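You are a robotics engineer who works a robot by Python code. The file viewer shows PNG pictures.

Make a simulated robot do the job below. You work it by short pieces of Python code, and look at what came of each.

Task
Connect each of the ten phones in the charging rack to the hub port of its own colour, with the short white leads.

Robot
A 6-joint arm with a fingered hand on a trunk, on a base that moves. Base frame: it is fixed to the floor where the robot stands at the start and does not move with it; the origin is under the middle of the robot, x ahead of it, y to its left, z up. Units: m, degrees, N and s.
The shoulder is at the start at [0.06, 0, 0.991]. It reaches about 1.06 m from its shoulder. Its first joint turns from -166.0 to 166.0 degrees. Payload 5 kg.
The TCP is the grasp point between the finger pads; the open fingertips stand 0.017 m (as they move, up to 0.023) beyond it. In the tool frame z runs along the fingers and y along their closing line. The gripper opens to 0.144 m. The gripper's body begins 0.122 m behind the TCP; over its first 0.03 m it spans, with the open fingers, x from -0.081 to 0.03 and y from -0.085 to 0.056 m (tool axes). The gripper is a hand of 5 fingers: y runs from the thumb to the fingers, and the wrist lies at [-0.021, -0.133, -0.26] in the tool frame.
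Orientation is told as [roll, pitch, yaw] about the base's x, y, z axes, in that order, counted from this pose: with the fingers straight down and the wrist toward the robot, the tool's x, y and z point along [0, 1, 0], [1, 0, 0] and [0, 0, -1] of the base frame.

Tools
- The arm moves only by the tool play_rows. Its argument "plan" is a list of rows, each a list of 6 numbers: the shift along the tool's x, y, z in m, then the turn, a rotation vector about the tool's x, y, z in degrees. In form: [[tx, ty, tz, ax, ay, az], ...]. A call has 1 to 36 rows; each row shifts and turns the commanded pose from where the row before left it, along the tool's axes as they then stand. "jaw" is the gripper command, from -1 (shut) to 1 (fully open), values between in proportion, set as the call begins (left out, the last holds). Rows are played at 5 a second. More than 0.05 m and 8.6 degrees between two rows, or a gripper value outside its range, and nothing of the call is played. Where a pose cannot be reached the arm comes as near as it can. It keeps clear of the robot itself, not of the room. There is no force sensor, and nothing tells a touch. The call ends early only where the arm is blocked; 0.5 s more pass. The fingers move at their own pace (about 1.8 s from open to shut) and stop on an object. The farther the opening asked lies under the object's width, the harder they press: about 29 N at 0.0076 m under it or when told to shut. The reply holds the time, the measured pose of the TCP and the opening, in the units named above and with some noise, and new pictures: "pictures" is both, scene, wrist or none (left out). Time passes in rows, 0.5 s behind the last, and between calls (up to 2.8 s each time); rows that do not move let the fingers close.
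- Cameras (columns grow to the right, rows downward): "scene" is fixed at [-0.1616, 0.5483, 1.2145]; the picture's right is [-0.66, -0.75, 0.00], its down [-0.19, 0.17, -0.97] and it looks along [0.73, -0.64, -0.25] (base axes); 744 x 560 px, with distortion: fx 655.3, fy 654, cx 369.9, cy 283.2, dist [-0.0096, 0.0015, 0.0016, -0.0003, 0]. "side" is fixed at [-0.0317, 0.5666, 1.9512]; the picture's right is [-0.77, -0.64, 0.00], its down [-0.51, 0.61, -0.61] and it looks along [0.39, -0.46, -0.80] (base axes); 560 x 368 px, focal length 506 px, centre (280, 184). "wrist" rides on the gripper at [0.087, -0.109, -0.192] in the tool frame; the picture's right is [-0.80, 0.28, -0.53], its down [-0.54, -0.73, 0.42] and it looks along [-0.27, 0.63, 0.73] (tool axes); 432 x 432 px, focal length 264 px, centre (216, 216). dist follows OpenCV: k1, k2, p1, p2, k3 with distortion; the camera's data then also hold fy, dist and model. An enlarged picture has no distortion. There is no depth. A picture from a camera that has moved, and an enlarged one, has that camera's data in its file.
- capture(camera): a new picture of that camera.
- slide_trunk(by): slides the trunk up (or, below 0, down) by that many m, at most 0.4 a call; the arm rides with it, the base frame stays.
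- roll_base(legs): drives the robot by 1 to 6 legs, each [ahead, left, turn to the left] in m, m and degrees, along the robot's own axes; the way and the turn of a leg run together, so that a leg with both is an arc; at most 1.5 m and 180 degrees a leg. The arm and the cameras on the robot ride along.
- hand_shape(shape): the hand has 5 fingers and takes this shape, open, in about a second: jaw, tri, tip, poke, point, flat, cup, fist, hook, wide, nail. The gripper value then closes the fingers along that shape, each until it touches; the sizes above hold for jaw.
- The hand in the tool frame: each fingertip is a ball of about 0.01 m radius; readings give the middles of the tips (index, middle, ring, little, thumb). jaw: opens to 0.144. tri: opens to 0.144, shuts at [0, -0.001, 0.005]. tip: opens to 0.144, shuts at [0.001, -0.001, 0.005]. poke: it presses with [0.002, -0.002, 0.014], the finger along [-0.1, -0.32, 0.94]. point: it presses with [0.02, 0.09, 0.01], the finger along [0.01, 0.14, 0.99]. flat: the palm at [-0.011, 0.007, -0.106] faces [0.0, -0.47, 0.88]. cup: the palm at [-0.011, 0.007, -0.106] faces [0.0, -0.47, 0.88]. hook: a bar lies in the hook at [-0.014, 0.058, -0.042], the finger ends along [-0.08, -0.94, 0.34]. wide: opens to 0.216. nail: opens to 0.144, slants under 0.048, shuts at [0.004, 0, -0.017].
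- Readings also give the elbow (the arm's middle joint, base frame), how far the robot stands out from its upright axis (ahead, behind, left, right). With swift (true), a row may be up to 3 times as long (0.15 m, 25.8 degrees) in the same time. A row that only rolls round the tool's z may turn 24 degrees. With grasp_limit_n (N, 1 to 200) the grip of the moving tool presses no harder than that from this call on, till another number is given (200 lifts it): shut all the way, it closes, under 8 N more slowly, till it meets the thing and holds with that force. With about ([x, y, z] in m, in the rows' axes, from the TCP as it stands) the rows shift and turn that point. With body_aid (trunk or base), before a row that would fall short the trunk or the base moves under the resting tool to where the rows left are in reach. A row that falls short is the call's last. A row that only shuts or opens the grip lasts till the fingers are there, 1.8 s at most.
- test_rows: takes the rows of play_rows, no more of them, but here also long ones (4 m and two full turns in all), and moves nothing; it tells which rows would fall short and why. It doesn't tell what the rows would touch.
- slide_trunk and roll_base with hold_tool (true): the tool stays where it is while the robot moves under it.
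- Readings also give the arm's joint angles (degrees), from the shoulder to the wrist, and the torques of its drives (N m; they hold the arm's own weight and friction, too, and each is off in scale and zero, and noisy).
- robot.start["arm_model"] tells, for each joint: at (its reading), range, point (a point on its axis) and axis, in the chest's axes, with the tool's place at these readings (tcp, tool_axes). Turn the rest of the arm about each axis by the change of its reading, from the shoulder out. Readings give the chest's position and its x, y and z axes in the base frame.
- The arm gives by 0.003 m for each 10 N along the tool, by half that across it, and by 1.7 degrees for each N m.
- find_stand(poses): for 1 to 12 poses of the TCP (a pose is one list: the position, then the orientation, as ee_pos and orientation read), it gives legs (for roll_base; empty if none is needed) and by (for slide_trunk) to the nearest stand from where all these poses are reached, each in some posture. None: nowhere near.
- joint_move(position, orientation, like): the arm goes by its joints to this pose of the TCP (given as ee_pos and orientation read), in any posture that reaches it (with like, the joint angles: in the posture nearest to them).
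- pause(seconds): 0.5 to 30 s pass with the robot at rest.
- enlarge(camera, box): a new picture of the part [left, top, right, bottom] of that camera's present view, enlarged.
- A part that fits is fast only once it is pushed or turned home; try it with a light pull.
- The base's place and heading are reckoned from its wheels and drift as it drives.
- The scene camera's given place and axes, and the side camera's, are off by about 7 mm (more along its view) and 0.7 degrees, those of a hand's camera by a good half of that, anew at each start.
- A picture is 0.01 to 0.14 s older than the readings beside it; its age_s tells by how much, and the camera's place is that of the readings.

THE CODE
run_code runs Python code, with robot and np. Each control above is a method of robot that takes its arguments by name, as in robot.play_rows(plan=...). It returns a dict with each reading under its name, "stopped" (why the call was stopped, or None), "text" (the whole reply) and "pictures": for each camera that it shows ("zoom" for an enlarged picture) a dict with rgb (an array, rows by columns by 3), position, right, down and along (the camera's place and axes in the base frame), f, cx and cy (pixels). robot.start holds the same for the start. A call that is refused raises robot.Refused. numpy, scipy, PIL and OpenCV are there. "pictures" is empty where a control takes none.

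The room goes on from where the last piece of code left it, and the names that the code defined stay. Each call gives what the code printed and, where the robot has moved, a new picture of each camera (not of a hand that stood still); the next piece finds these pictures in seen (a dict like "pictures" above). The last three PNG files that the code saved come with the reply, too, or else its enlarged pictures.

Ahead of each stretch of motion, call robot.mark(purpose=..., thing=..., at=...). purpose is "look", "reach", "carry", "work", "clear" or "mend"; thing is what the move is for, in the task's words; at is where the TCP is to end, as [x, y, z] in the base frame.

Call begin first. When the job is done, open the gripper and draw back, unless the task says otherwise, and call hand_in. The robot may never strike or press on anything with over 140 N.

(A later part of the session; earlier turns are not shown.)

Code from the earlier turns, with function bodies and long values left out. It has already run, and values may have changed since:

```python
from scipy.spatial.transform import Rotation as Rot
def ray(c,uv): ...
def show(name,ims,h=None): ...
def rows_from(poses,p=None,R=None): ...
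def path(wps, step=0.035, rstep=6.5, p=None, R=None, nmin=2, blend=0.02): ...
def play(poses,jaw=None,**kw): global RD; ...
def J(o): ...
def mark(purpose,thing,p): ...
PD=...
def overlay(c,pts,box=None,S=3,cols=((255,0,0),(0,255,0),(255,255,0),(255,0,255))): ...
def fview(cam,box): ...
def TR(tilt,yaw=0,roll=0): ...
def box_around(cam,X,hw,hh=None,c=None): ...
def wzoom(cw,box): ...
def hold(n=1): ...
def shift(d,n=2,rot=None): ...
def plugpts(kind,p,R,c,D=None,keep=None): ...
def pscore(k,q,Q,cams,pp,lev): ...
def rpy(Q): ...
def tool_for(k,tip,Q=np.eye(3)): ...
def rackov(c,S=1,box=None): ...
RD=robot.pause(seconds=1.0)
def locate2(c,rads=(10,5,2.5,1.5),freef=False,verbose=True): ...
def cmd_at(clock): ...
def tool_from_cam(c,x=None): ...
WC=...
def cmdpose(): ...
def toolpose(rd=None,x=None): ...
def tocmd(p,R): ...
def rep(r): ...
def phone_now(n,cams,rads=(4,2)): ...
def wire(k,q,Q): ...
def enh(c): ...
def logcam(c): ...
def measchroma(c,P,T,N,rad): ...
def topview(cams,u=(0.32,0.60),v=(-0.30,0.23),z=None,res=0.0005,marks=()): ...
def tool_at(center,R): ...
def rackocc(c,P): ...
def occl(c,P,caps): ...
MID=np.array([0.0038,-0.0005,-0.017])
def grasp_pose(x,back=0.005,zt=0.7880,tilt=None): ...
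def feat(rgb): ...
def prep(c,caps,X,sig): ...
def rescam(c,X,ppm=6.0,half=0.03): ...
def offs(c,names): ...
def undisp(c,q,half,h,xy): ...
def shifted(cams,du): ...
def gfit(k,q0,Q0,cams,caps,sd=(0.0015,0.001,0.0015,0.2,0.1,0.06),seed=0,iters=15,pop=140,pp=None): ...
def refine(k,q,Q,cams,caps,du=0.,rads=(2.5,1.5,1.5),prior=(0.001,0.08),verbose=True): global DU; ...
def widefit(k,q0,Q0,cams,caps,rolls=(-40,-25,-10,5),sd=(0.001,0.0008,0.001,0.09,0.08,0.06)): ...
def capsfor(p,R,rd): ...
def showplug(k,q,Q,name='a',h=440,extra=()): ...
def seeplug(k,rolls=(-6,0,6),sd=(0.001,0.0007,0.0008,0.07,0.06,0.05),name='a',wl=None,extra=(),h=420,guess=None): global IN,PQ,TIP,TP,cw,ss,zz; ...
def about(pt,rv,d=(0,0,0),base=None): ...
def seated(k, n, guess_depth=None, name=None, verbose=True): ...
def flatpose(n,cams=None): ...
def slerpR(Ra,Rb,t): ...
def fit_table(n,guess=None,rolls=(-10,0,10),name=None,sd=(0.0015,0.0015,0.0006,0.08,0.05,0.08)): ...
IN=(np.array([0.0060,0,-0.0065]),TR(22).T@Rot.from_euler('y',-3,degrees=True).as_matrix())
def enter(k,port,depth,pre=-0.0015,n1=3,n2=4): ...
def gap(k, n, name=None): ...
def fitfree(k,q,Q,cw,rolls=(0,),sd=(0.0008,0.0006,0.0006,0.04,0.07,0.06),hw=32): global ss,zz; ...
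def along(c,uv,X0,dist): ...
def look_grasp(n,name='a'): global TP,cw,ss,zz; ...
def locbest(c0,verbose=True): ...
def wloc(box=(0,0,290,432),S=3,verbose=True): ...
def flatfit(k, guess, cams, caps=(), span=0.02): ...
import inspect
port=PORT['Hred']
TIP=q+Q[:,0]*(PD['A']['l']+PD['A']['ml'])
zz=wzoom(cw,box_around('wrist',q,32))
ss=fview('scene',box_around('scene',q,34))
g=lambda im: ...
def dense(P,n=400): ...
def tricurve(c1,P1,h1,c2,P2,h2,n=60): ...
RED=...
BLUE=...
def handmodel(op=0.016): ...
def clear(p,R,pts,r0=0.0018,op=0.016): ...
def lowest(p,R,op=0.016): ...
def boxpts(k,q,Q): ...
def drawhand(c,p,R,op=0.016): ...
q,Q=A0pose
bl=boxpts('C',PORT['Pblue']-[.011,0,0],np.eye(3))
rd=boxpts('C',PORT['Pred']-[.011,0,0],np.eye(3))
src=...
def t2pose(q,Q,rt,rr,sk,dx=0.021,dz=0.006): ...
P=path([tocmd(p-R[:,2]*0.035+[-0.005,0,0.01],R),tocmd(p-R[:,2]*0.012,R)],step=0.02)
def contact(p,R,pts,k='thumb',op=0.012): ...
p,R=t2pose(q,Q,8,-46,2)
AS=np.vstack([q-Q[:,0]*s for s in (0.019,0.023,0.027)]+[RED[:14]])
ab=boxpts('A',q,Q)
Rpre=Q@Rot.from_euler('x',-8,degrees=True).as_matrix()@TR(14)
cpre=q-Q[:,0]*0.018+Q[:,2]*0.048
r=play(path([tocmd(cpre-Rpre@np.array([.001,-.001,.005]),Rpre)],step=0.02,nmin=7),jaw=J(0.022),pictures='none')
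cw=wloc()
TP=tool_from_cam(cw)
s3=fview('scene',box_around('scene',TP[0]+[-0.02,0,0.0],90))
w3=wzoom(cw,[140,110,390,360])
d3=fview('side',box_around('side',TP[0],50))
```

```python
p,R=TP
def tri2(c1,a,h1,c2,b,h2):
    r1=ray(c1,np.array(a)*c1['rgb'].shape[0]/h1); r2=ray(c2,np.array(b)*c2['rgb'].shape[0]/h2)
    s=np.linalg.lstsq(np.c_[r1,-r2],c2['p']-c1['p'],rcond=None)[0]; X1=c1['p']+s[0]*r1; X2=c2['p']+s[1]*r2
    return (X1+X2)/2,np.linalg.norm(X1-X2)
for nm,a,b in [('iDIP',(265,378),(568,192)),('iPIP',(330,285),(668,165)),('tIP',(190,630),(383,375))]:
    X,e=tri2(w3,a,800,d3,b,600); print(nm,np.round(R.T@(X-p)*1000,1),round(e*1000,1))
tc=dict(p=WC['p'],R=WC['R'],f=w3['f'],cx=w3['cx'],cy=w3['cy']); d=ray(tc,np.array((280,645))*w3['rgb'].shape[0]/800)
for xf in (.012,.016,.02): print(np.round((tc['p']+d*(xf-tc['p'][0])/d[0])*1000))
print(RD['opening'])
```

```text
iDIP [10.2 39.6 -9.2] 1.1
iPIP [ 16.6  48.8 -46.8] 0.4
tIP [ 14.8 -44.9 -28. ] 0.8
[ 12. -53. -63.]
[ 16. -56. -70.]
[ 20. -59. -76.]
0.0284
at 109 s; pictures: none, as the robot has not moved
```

```python
_hm_nail=handmodel
SHAPE='tip'
def handmodel(op=0.016):
    o=_hm_nail(op)
    if SHAPE=='tip':
        h=(op-0.0284)/2*1000
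        M={'index':[((1.1,22.7+h,6.1),10.0),((1,38.5+.85*h,-10),11.5),((5,50+.5*h,-47),12.5),((8,58,-103),14)],
           'thumb':[((0.5,-26.8-h,5),11.2),((0.5,-45-.8*h,-28),14.5),((0,-55-.4*h,-68),17),((0,-45,-120),26)]}
        for k,v in M.items():
            P=np.array([a for a,_ in v])/1000; r=np.array([b for _,b in v])/1000; s=np.linspace(0,len(v)-1,10*(len(v)-1)+1)
            o[k]=(np.stack([np.interp(s,np.arange(len(v)),P[:,i]) for i in range(3)],1),np.interp(s,np.arange(len(v)),r))
    return o
show('a',[drawhand(d3,*TP,op=.0284),drawhand(w3,*TP,op=.0284)],700)
MT=np.array([0.0008,-0.002,0.0055])
dn=lambda C:np.stack([np.interp(np.linspace(0,len(C)-1,4*len(C)),np.arange(len(C)),C[:,i]) for i in range(3)],1)
BL=dn(BLUE[:25]-[0,0.002,0.001]); RC=dn(RED[40:])
for dv in (0,0.008,0.014):
  for rt in (10,18,26):
   for rr in (0,-10):
    R=Q@Rot.from_euler('x',rr,degrees=True).as_matrix()@TR(rt); c=q+[0,dv,0]-Q[:,0]*0.006; p=c-R@MT
    print(dv,rt,rr,'blue',contact(p,R,BL,'index',.021),clear(p,R,bl,0,op=.021)['index'],'red',contact(p,R,RC,'thumb',.021)[::2],clear(p,R,rd,0,op=.021)['thumb'],'low',min(lowest(p,R).values()))
```

```text
0 10 0 blue (np.float64(-0.2), np.int64(12), array([-2., 12.,  6.]), array([534.,  60., 864.])) 0.2 red (np.float64(10.0), array([ -2.,  19., -16.])) 15.9 low 28.0
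0 10 -10 blue (np.float64(-5.8), np.int64(11), array([-2.,  7.,  3.]), array([532.,  60., 864.])) -3.6 red (np.float64(3.6), array([  3.,  13., -15.])) 8.2 low 32.6
0 18 0 blue (np.float64(0.0), np.int64(13), array([-2., 12.,  5.]), array([528.,  60., 863.])) 1.5 red (np.float64(8.0), array([  3.,  18., -15.])) 15.5 low 14.5
0 18 -10 blue (np.float64(-6.0), np.int64(12), array([-1.,  7.,  1.]), array([528.,  60., 863.])) -2.1 red (np.float64(1.0), array([  5.,  11., -12.])) 7.2 low 18.8
0 26 0 blue (np.float64(0.4), np.int64(14), array([-3., 13.,  5.]), array([522.,  59., 861.])) 3.0 red (np.float64(5.8), array([  4.,  16., -13.])) 14.7 low 1.4
0 26 -10 blue (np.float64(-6.1), np.int64(13), array([-0.,  7.,  1.]), array([524.,  59., 862.])) -0.6 red (np.float64(-1.3), array([  5.,  10., -10.])) 6.9 low 5.4
0.008 10 0 blue (np.float64(-7.3), np.int64(13), array([-2.,  5.,  3.]), array([531.,  60., 864.])) -2.2 red (np.float64(4.1), array([ -2.,  14., -13.])) 9.1 low 28.0
0.008 10 -10 blue (np.float64(-13.0), np.int64(12), array([-0., -0., -0.]), array([531.,  60., 864.])) -2.4 red (np.float64(-1.9), array([  1.,   9., -11.])) 1.9 low 32.6
0.008 18 0 blue (np.float64(-7.1), np.int64(14), array([-1.,  6.,  3.]), array([527.,  59., 863.])) 0.4 red (np.float64(2.1), array([ -0.,  13., -11.])) 8.6 low 14.5
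0.008 18 -10 blue (np.float64(-12.4), np.int64(13), array([ 0.,  0., -1.]), array([527.,  59., 863.])) -0.4 red (np.float64(-4.5), array([ 3.,  8., -8.])) 1.0 low 18.8
0.008 26 0 blue (np.float64(-6.9), np.int64(15), array([-2.,  6.,  3.]), array([520.,  59., 861.])) 2.9 red (np.float64(-0.1), array([  4.,  11., -10.])) 8.0 low 1.4
0.008 26 -10 blue (np.float64(-12.4), np.int64(14), array([ 0.,  0., -1.]), array([521.,  59., 861.])) 1.4 red (np.float64(-6.8), array([ 2.,  6., -6.])) 0.9 low 5.4
0.014 10 0 blue (np.float64(-12.7), np.int64(14), array([-0.,  1.,  0.]), array([529.,  60., 863.])) -1.0 red (np.float64(-0.2), array([ -2.,  10., -10.])) 4.2 low 28.0
0.014 10 -10 blue (np.float64(-7.4), np.int64(13), array([ 1., -5., -3.]), array([529.,  60., 863.])) 0.7 red (np.float64(-5.7), array([-2.,  6., -7.])) -2.8 low 32.6
0.014 18 0 blue (np.float64(-12.4), np.int64(15), array([-0.,  1.,  0.]), array([524.,  59., 862.])) 1.9 red (np.float64(-2.3), array([-1.,  9., -9.])) 3.4 low 14.5
0.014 18 -10 blue (np.float64(-7.6), np.int64(13), array([ 0., -6., -1.]), array([527.,  59., 863.])) 2.6 red (np.float64(-8.5), array([ 0.,  5., -5.])) -3.6 low 18.8
0.014 26 0 blue (np.float64(-12.4), np.int64(16), array([0., 1., 1.]), array([519.,  59., 860.])) 4.4 red (np.float64(-4.4), array([ 1.,  8., -7.])) 2.9 low 1.4
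0.014 26 -10 blue (np.float64(-7.6), np.int64(14), array([ 2., -6., -1.]), array([522.,  59., 861.])) 4.5 red (np.float64(-10.9), array([ 2.,  2., -4.])) -3.3 low 5.4
at 109 s; pictures: a.png
```

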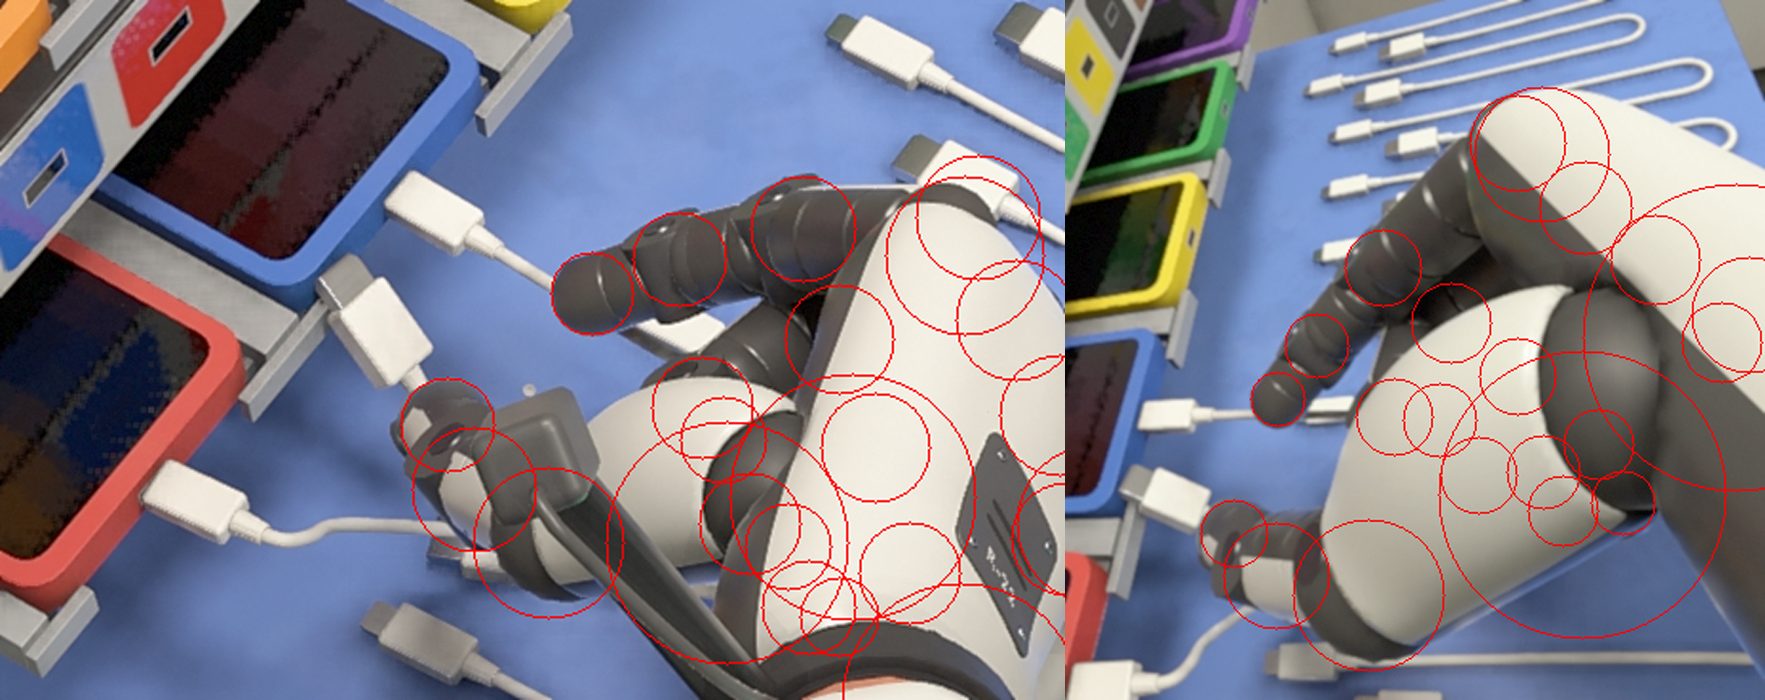

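```python
out=[]
for rt in (0,6,12,18):
  for rr in (-15,-25,-35,-45):
   for sk in (-8,0):
    R=Q@Rot.from_euler('x',rr,degrees=True).as_matrix()@TR(rt,sk); c=q-Q[:,0]*0.0205; p=c-R@MT
    b=contact(p,R,BL,'index',.010); t=contact(p,R,RC,'thumb',.010)
    print(rt,rr,sk,'blue',b[0],b[2],'red',t[0],t[2],t[3],'rplug',clear(p,R,rd,0,op=.01)['thumb'],'low',min(lowest(p,R).values()))
```

```text
0 -15 -8 blue -11.5 [ 0. -2. -1.] red 1.6 [  3.  13. -12.] [538. 140. 857.] rplug 8.2 low 33.5
0 -15 0 blue -12.0 [ 0. -1.  1.] red -0.2 [  5.  11. -10.] [539. 137. 853.] rplug 8.4 low 34.9
0 -25 -8 blue -5.3 [ 1. -8. -2.] red -5.3 [ 0.  8. -8.] [538. 145. 862.] rplug -0.3 low 34.1
0 -25 0 blue -7.0 [ 0. -6. -0.] red -8.0 [ 2.  6. -5.] [538. 142. 858.] rplug 0.1 low 32.4
0 -35 -8 blue -0.4 [  1. -13.   1.] red -12.4 [-1.  4. -3.] [540. 150. 866.] rplug -9.9 low 31.6
0 -35 0 blue -2.0 [  0. -11.  -1.] red -15.6 [-0.  1. -0.] [538. 146. 862.] rplug -8.3 low 29.9
0 -45 -8 blue 4.9 [  4. -18.  -1.] red -11.0 [-5. -1.  3.] [541. 151. 867.] rplug -14.0 low 29.4
0 -45 0 blue 3.8 [  2. -17.  -4.] red -9.8 [-1. -3.  7.] [541. 151. 867.] rplug -12.0 low 27.6
6 -15 -8 blue -10.6 [ 1. -3.  0.] red 0.0 [  5.  12. -10.] [538. 140. 857.] rplug 7.9 low 30.6
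6 -15 0 blue -11.7 [ 1. -1. -2.] red -0.9 [ 5. 11. -8.] [539. 135. 851.] rplug 9.3 low 32.1
6 -25 -8 blue -4.5 [ 2. -9. -1.] red -7.7 [ 1.  6. -6.] [538. 142. 858.] rplug -0.5 low 31.7
6 -25 0 blue -6.5 [ 1. -7.  1.] red -8.6 [ 5.  4. -4.] [538. 140. 857.] rplug 1.9 low 32.3
6 -35 -8 blue 0.3 [  1. -13.   2.] red -15.7 [ 1.  0. -1.] [538. 148. 864.] rplug -9.2 low 31.3
6 -35 0 blue -1.6 [  1. -12.   1.] red -15.4 [-0. -1. -1.] [538. 138. 855.] rplug -4.5 low 29.9
6 -45 -8 blue 5.4 [  3. -18.  -0.] red -9.7 [-2. -3.  7.] [541. 151. 867.] rplug -12.0 low 28.9
6 -45 0 blue 4.0 [  3. -17.  -3.] red -9.1 [-6. -3.  2.] [539. 134. 850.] rplug -7.3 low 27.6
12 -15 -8 blue -9.3 [ 0. -4.  1.] red -1.3 [ 7. 10. -8.] [538. 139. 856.] rplug 8.0 low 20.1
12 -15 0 blue -11.8 [ 0. -2. -1.] red -1.5 [ 7.  9. -7.] [539. 134. 850.] rplug 10.5 low 21.6
12 -25 -8 blue -3.7 [  2. -10.   0.] red -9.4 [ 3.  4. -4.] [538. 140. 857.] rplug 0.3 low 21.2
12 -25 0 blue -5.8 [ 1. -7.  2.] red -8.3 [ 6.  4. -3.] [539. 137. 853.] rplug 4.3 low 24.3
12 -35 -8 blue 0.9 [  1. -14.   3.] red -15.5 [-1. -1.  1.] [538. 142. 858.] rplug -5.9 low 21.0
12 -35 0 blue -1.3 [  1. -12.   1.] red -14.6 [ 1. -1. -0.] [539. 135. 851.] rplug -0.9 low 25.6
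12 -45 -8 blue 5.9 [  3. -19.   0.] red -7.6 [-8. -3.  2.] [539. 134. 850.] rplug -7.4 low 19.5
12 -45 0 blue 4.1 [  3. -17.  -2.] red -10.3 [-5. -2.  2.] [539. 131. 846.] rplug -2.2 low 22.9
18 -15 -8 blue -8.7 [ 2. -5. -0.] red -2.4 [ 7.  9. -6.] [539. 137. 853.] rplug 8.5 low 9.8
18 -15 0 blue -11.0 [-1. -3.  1.] red -2.1 [ 7.  9. -7.] [539. 131. 846.] rplug 12.0 low 11.2
18 -25 -8 blue -2.8 [  1. -11.   1.] red -10.0 [ 5.  2. -3.] [538. 139. 856.] rplug 2.1 low 10.9
18 -25 0 blue -5.4 [ 1. -8. -1.] red -8.1 [ 5.  4. -4.] [539. 132. 847.] rplug 6.9 low 14.0
18 -35 -8 blue 1.6 [  0. -14.   4.] red -14.5 [-1.  0.  1.] [539. 136. 852.] rplug -2.7 low 10.8
18 -35 0 blue -0.9 [  1. -12.   2.] red -13.8 [ 2. -1. -0.] [539. 132. 847.] rplug 3.1 low 15.6
18 -45 -8 blue 6.2 [  3. -19.   1.] red -8.5 [-7. -2.  1.] [539. 131. 846.] rplug -2.3 low 9.7
18 -45 0 blue 4.3 [  4. -17.  -1.] red -10.8 [-4. -2.  1.] [539. 128. 843.] rplug 3.0 low 14.2
at 109 s; pictures: none, as the robot has not moved
```

```python
bias=TP[0]-cmdpose()[0]
Rg=Q@Rot.from_euler('x',-23,degrees=True).as_matrix()@TR(13,-2); cg=q-Q[:,0]*0.0208; pg=cg-Rg@MT
ap=-Rg[:,2]*0.8+np.array([0,0,0.3]); ap/=np.linalg.norm(ap); print(np.round(ap,2))
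for d in (0,.006,.012,.018,.03):
    b=contact(pg+ap*d,Rg,BL,'index',.012); t=contact(pg+ap*d,Rg,RC,'thumb',.012); print(d,b[0],b[2],t[0],t[2],clear(pg+ap*d,Rg,rd,0,op=.012)['thumb'],min(clear(pg+ap*d,Rg,boxpts('A',q,Q)[:42],0,op=.012).values()))
r=play(path([tocmd(pg+ap*0.035-bias*.7,Rg),tocmd(pg+ap*0.016-bias*.7,Rg)],step=0.015,nmin=5,blend=0.01),jaw=J(0.012),pictures='none')
cw=wloc(); TP=tool_from_cam(cw); print((TP[0]-cmdpose()[0])*1000); print(np.round(np.array(RD['fingertips'])*1000,1)[[0,4]])
s3=fview('scene',box_around('scene',q,60)); w3=wzoom(cw,box_around('wrist',q-[0.012,0,0.005],45)); d3=fview('side',box_around('side',q,30))
ov=lambda c:overlay(enh(c),[plugpts('A',q,Q,c)[0][::2]],[0,0,c['rgb'].shape[1],c['rgb'].shape[0]],1)
show('a',[ov(w3),ov(d3)],700); show('b',[ov(s3)],600)
```

```text
[-0.59  0.24  0.77]
0 -7.0 [ 1. -6. -0.] -7.8 [ 6.  5. -3.] 4.4 1.1
0.006 -5.1 [ 1. -8.  1.] -4.3 [ 8.  7. -4.] 5.6 2.8
0.012 -2.4 [  3. -10.  -4.] -0.7 [ 9.  8. -7.] 7.9 4.0
0.018 2.0 [  5. -12.  -7.] 2.9 [11. 11. -9.] 10.9 6.9
0.03 11.0 [  8. -19. -11.] 10.3 [ 16.  14. -13.] 17.3 16.0
t 110.9 stop None cmd [528.5  95.  856.5] open 0.0127 tips [  1.1  15.    5.1  -0.2 -16.6   3.6] tq [0.9, -25.96, 0.42, -15.09, -2.86, 0.12, -0.13] chz 0.8709
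loc inliers 380 d [ 1.9  1.  -1.1]
[0.4923 0.0862 0.2793]
[[  1.1  15.    5.1]
 [ -0.2 -16.6   3.6]]
at 111 s; pictures: scene, wrist, side, a.png, b.png
```

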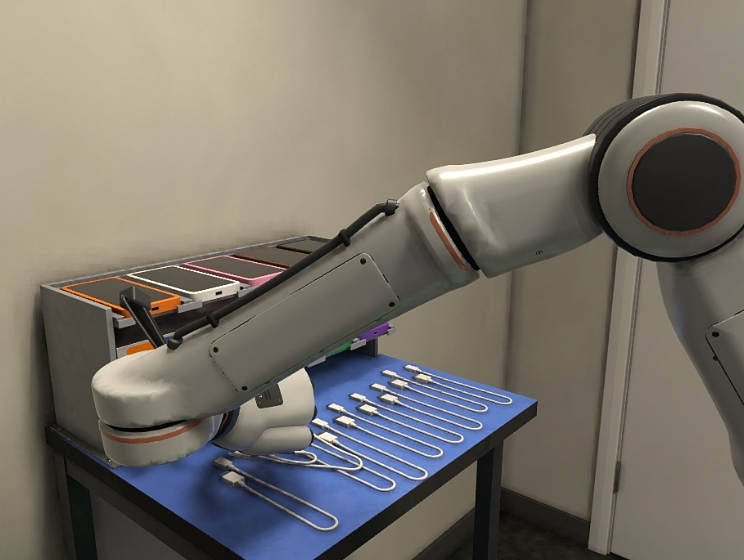

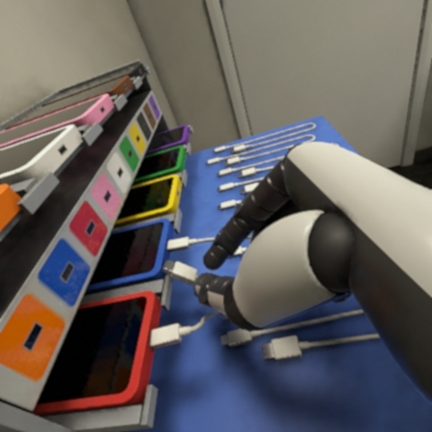

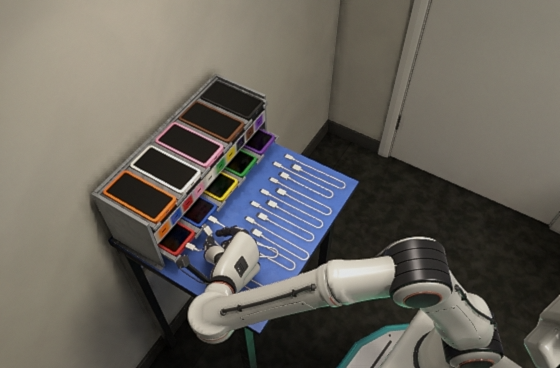

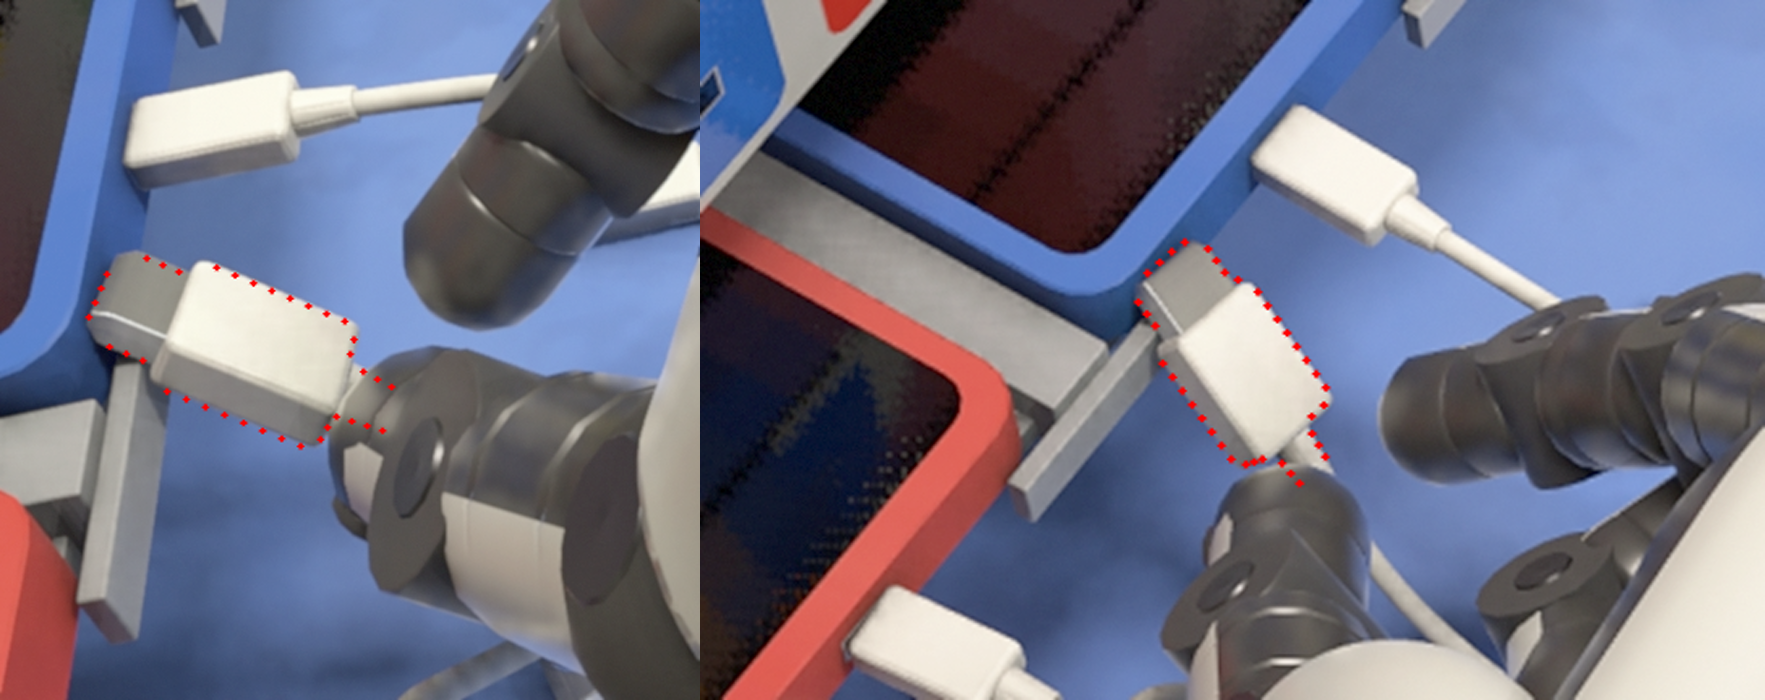

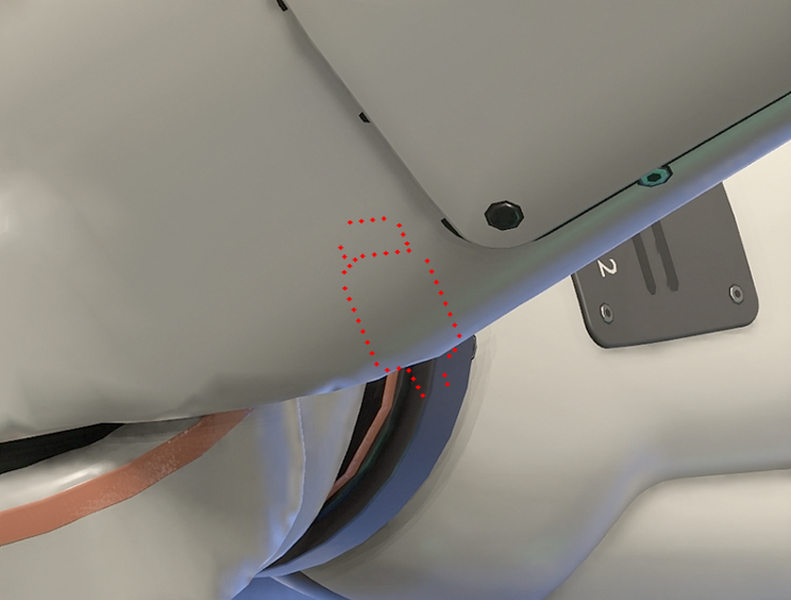

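```python
MT=np.array([0.0005,-0.0003,0.0045]); bias=TP[0]-cmdpose()[0]
pg=q-Q[:,0]*0.0210-Rg@MT
r=play(path([tocmd(pg-bias,Rg)],step=0.006,nmin=4),pictures='none')
cw=wloc(); TP=tool_from_cam(cw); print((TP[0]-cmdpose()[0])*1000); print(np.round(np.array(RD['fingertips'])*1000,1)[[0,4]])
w3=wzoom(cw,box_around('wrist',q-[0.012,0,0.005],45)); d3=fview('side',box_around('side',q,30))
show('a',[ov(w3),ov(d3)],700)
```

```text
t 112.1 stop None cmd [539.1  93.2 844.2] open 0.0132 tips [  1.7  15.5   5.5  -0.2 -16.6   3.6] tq [1.3, -27.63, 0.47, -15.18, -2.92, 0.06, -0.15] chz 0.8709
loc inliers 372 d [0.6 0.7 0.2]
[0.0335 0.9099 1.4891]
[[  1.7  15.5   5.5]
 [ -0.2 -16.6   3.6]]
at 112 s; pictures: scene, wrist, side, a.png
```

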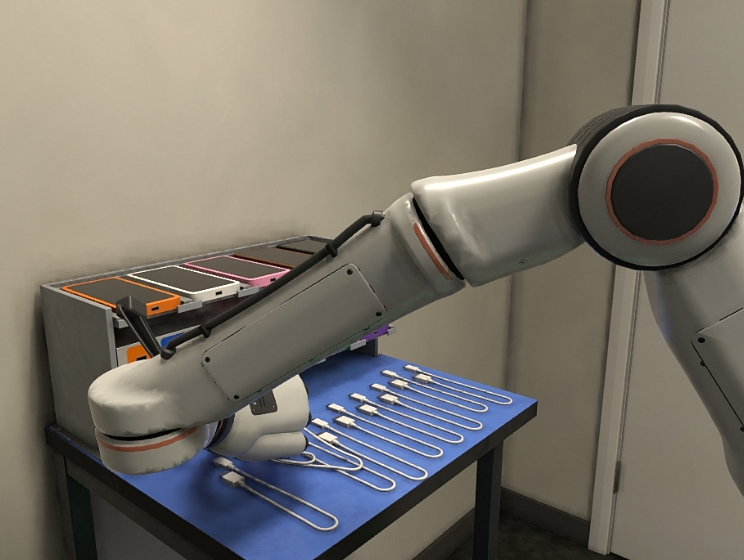

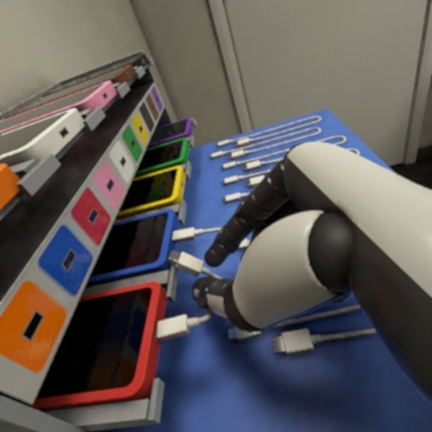

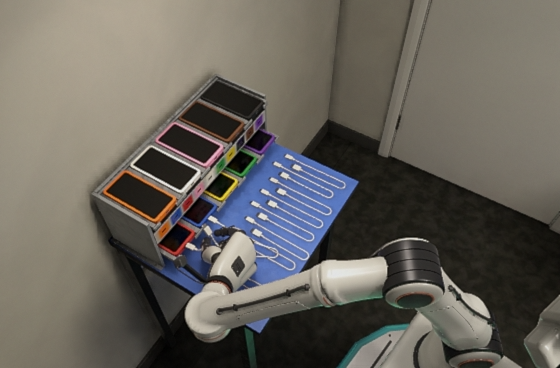

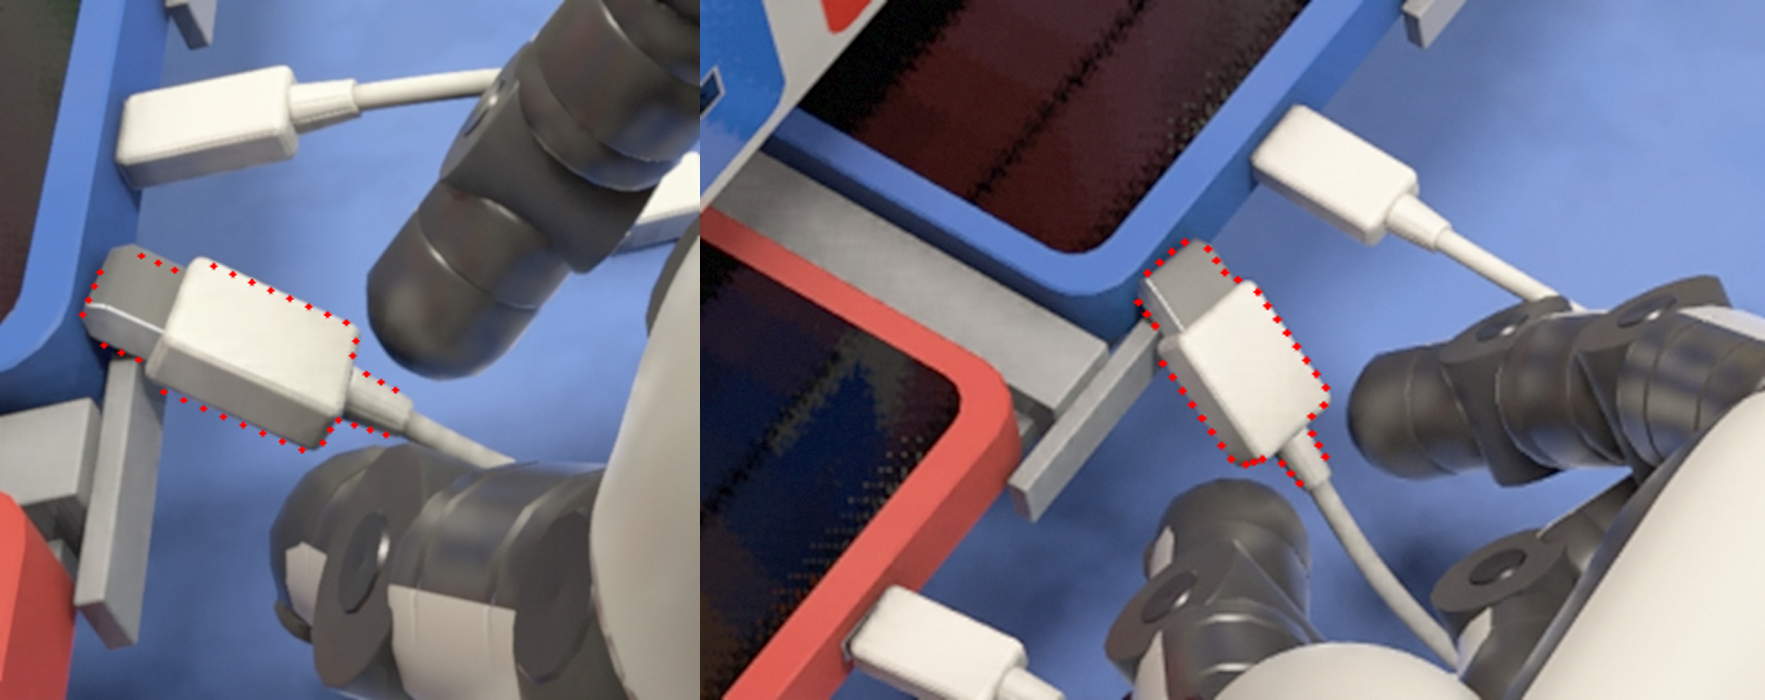

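```python
p,R=TP; e=R.T@(q-Q[:,0]*0.0210-p)-MT; print('cable rel. pinch (tool)',e*1000)
d=R@np.array([0,e[1]*.7,e[2]+0.0005])
r=play(shift(d,2),pictures='none')
r=play(hold(3),jaw=-1,grasp_limit_n=12,pictures='none')
cw=wloc(); TP=tool_from_cam(cw); print((TP[0]-cmdpose()[0])*1000); print(np.round(np.array(RD['fingertips'])*1000,1)[[0,4]])
w3=wzoom(cw,box_around('wrist',q-[0.012,0,0.005],45)); d3=fview('side',box_around('side',q,30))
show('a',[ov(w3),ov(d3)],700)
```

```text
cable rel. pinch (tool) [-0.5536  0.5169  1.3147]
t 112.7 stop None cmd [540.3  92.3 843.1] open 0.0132 tips [  1.7  15.5   5.5  -0.2 -16.6   3.6] tq [1.14, -26.01, -0.03, -15.65, -2.9, 0.02, -0.16] chz 0.8709
t 114.0 stop None cmd [540.3  92.3 843.1] open 0.0001 tips [  1.9   9.2   6.7  -0.2 -10.7   4.6] tq [0.93, -27.11, 0.02, -15.31, -2.94, 0.16, -0.15] chz 0.8709
loc inliers 371 d [ 1.4  0.3 -0.6]
[-0.0898  0.4117  0.9505]
[[  1.9   9.2   6.7]
 [ -0.2 -10.7   4.6]]
at 114 s; pictures: scene, wrist, side, a.png
```

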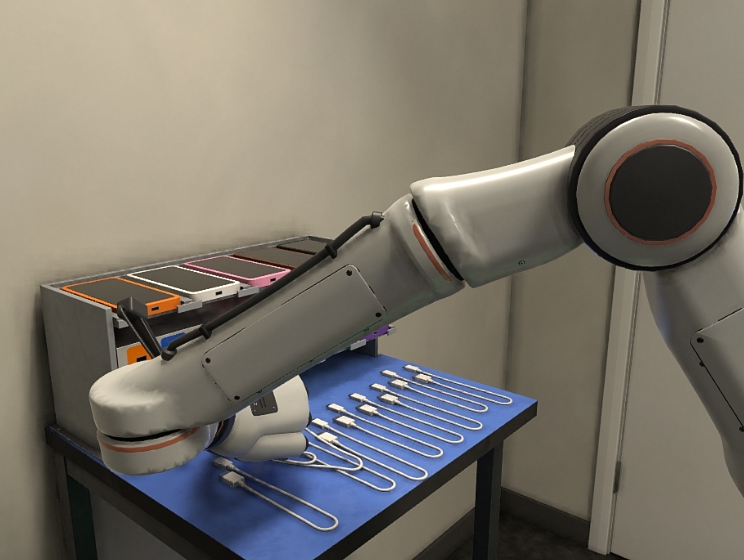

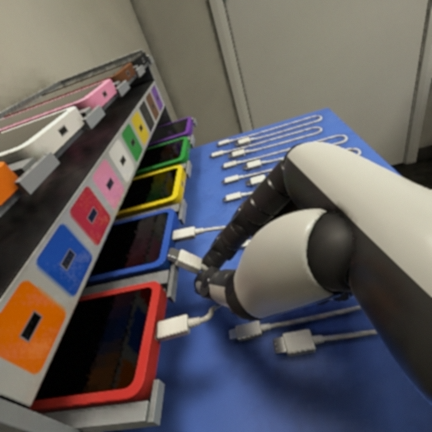

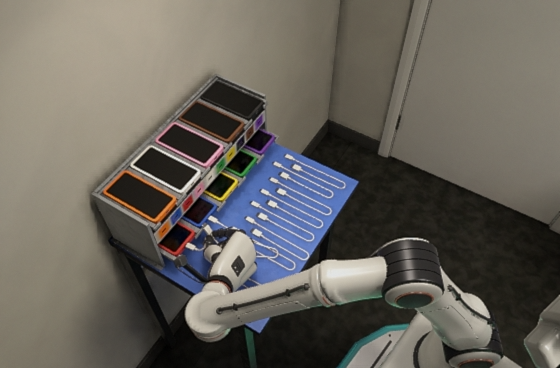

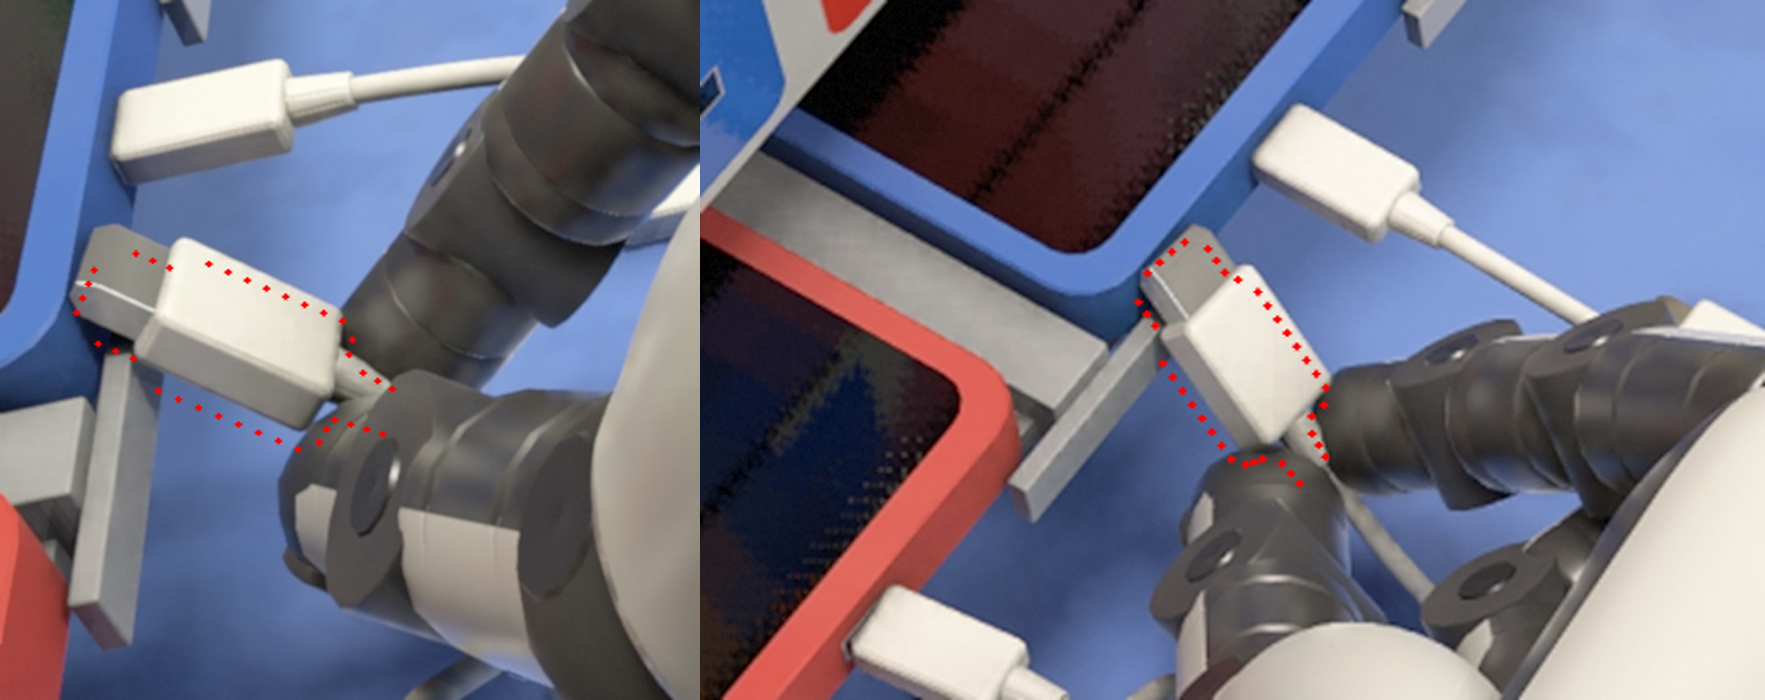

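```python
_capsfor_nail=capsfor
def capsfor(p,R,rd):
    if rd['shape']!='tip': return _capsfor_nail(p,R,rd)
    f=np.array(rd['fingertips']); g=lambda x:p+R@np.array(x)
    return [(g(f[4]),g(f[4]+[0,-.021,-.031]),0.0125),(g(f[4]+[0,-.021,-.031]),g([0,-.053,-.068]),0.017)]
def seeplug2(k,second='side',rolls=(-6,0,6),sd=(0.001,0.001,0.001,0.07,0.07,0.06),wl=None,guess=None,name='a',h=500):
    global IN,cw,zz,ss,PQ,TP,TIP
    cw=wloc() if wl is None else wl; p,R=tool_from_cam(cw); TP=(p,R)
    q,Q=guess or (p+R@IN[0],R@IN[1])
    zz=wzoom(cw,box_around('wrist',q,32)); ss=fview(second,box_around(second,q,34 if second=='scene' else 24))
    q,Q=widefit(k,q,Q,[zz,ss],capsfor(p,R,RD),rolls=rolls,sd=sd)
    IN=(R.T@(q-p),R.T@Q); PQ=(q,Q); TIP=q+Q[:,0]*(PD[k]['l']+PD[k]['ml'])
    f=np.array(RD['fingertips'])
    print('in hand',np.round(IN[0]*1000,2),rpy(TR(15)@IN[1]),'tip',np.round(TIP*1000,2),'tool-cmd',np.round((p-cmdpose()[0])*1000,2))
    print('balls in plug frame',np.round(IN[1].T@(f[0]-IN[0])*1000,1),np.round(IN[1].T@(f[4]-IN[0])*1000,1))
    if name: showplug(k,q,Q,name,h,())
seeplug2('A',wl=cw,guess=(q+[0.001,-0.0015,0.001],Q))
```

```text
   [559.05  87.07 857.7 ] [ 18.3 -46.3 -10.7] 49.9 -0.13
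   [558.89  87.28 858.  ] [ 18.  -46.5 -10.7] 49.6 -0.13
   [558.94  87.23 857.95] [ 17.9 -46.4 -10.7] 49.0 -0.11
  ref [558.81  87.17 857.84] [ 18.2 -44.2 -12. ] du -0.33 n [61, 63] med 0.29 sd [0.06 0.05 0.08 0.3  0.29 0.23]
in hand [22.67  0.01  7.15] [26.2 -6.6  2.4] tip [572.64  84.22 871.62] tool-cmd [-0.09  0.41  0.95]
balls in plug frame [-21.   -8.6   1.4] [-22.5  10.1  -5.9]
at 114 s; pictures: a.png
```

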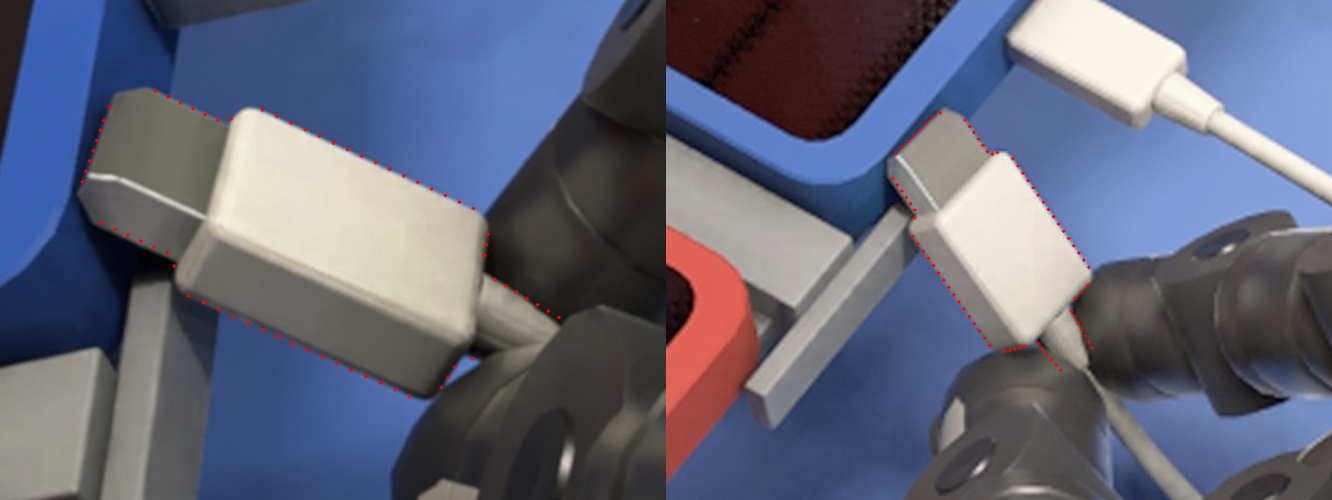

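```python
r=play(shift(ap*0.016+[-0.003,0,0],4),pictures='none')
seeplug2('A',sd=(0.0015,0.0015,0.002,0.1,0.15,0.1))
```

```text
t 115.1 stop None cmd [527.9  96.1 855.5] open 0.0001 tips [  2.4   9.8   6.9  -0.2 -10.7   4.6] tq [1.27, -24.12, 0.1, -15.81, -2.78, 0.19, -0.09] chz 0.8709
loc inliers 385 d [ 1.3  0.2 -1.6]
   [549.91  91.76 868.44] [ 17.1 -43.6  -7.5] 58.4 -0.57
   [549.97  91.79 868.43] [ 17.9 -42.7  -8.2] 58.2 -0.48
   [549.95  91.69 868.32] [ 17.7 -43.   -7.8] 57.9 -0.62
  ref [549.9   91.64 868.21] [ 18.  -41.6  -9. ] du -0.6 n [65, 67] med 0.3 sd [0.06 0.05 0.07 0.25 0.28 0.2 ]
in hand [22.55 -0.97  8.68] [27.7 -4.3  5. ] tip [564.49  89.34 881.31] tool-cmd [ 2.09  0.53 -0.03]
balls in plug frame [-21.   -8.9   2.5] [-22.2  10.2  -5.7]
at 115 s; pictures: scene, wrist, side, a.png
```

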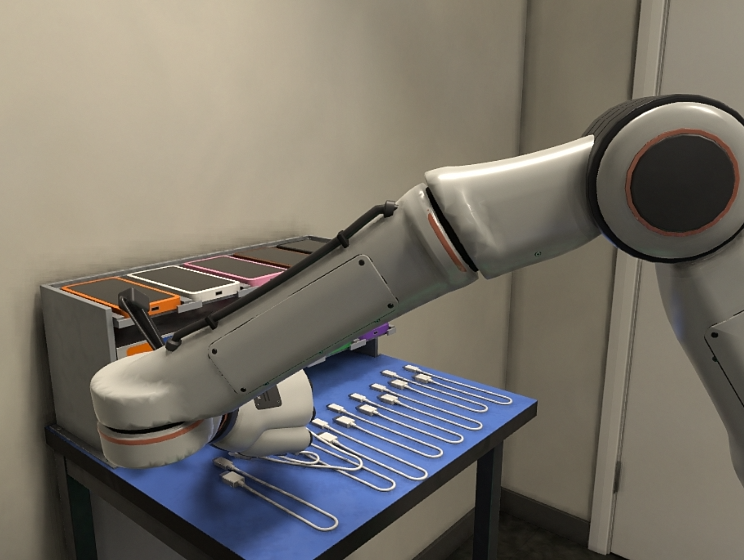

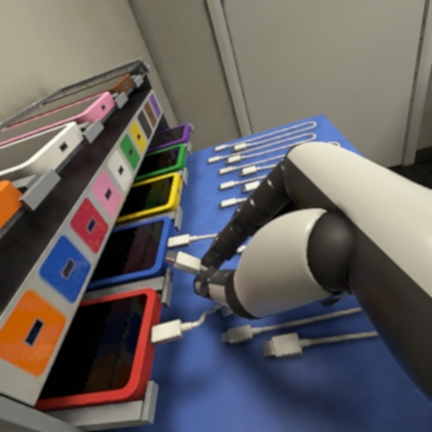

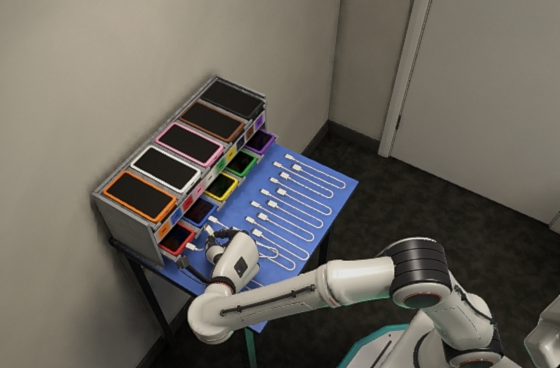

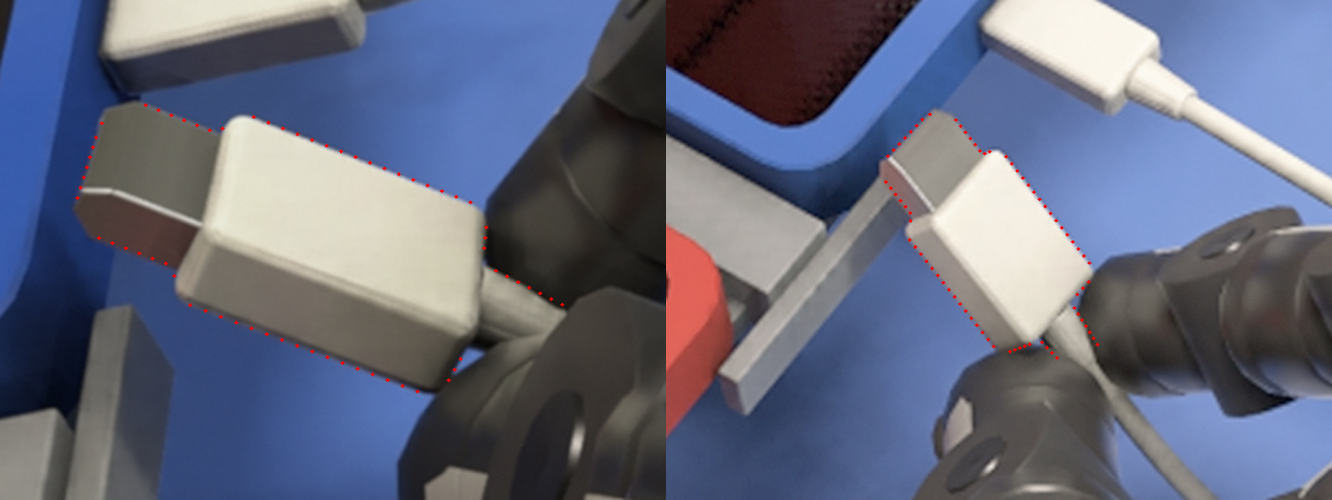

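```python
def shelfgap(p,R,op=0.0):
    o={}
    boxes=[((0.6078,-0.275,0.974),(0.75,0.203,0.9935)),((0.616,-0.275,0.90),(0.75,0.203,0.95)),((0.5735,-0.275,0.854),(0.75,0.203,0.8726)),((0.60,0.196,0.79),(0.75,0.205,1.0)),((0.60,-0.277,0.79),(0.75,-0.268,1.0))]
    for v0,v1 in [(0.1795,0.203)]+[(0.1055-0.09426*i-0.0205,0.1055-0.09426*i+0.0205) for i in range(4)]+[(-0.275,-0.251)]:
        boxes+=[((0.568,v0,0.854),(0.5735,v1,0.8635)),((0.6023,v0,0.974),(0.6078,v1,0.9837))]
    for k,(P,r) in handmodel(op).items():
        X=p+P@R.T; o[k]=round(min(float((np.linalg.norm(np.maximum(np.maximum(np.array(lo)-X,X-np.array(hi)),0),axis=1)-r).min()) for lo,hi in boxes)*1000,1)
    return o
pf,Rf=tool_for('A',port+[0.0087,0,0]); print(shelfgap(pf,Rf), np.round(pf*1000), 'cam',np.round((pf+Rf@WC['p'])*1000))
pt,Rt=tool_for('A',port+[-0.012,0,0.001])
g0,R0_=cmdpose()
P=path([tocmd(g0+[-0.004,0,0.04],slerpR(R0_,Rt,0.35)),tocmd(pt+[-0.02,0,0],slerpR(R0_,Rt,0.85)),tocmd(pt,Rt)],step=0.02,rstep=6,blend=0.015)
print(len(P),robot.test_rows(plan=rows_from(P))['text'][:100])
mark('carry','wide plug of the red phone\'s lead',P[-1][0])
r=play(P,pictures='none')
seeplug2('A',second='scene',sd=(0.0015,0.0015,0.002,0.1,0.15,0.1)); print((TIP-port)*1000)
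```

```text
{'index': 20.4, 'thumb': 14.8, 'middle': 33.9, 'ring': 58.9, 'little': 78.8, 'palm': 35.1} [581.  82. 928.] cam [ 641.  273. 1062.]
8 every row is in reach
fingertips at the last pose, as now bent (base frame): [[0.545, 0.148, 0.932],
t 117.4 stop None cmd [560.4  82.3 929.3] open 0.0001 tips [  1.7   8.6   6.3   0.2 -10.5   4.8] tq [0.73, -32.71, 0.52, -16.7, -3.33, -1.39, 0.06] chz 0.8709
loc inliers 109 d [ 0.2 -1.4  0.3]
   [585.18  80.58 925.87] [4.8 3.4 4.3] 8.6 -0.3
   [585.81  80.24 925.69] [4.9 3.1 3.9] 8.3 0.29
   [585.71  80.28 925.6 ] [4.3 3.1 4.1] 8.1 0.23
  ref [589.14  77.69 923.93] [2.5 1.9 5.8] du 4.5 n [36, 10] med 0.12 sd [0.67 0.5  0.35 0.49 0.39 0.45]
in hand [26.8  -1.7  12.25] [29.3 -5.6 10.9] tip [608.78  79.68 923.29] tool-cmd [ 0.15 -0.59  0.68]
balls in plug frame [-27.2  -3.6   4.2] [-25.3  13.5  -4.3]
[-7.1225  0.3683 -1.7133]
at 117 s; pictures: scene, wrist, side, a.png
```

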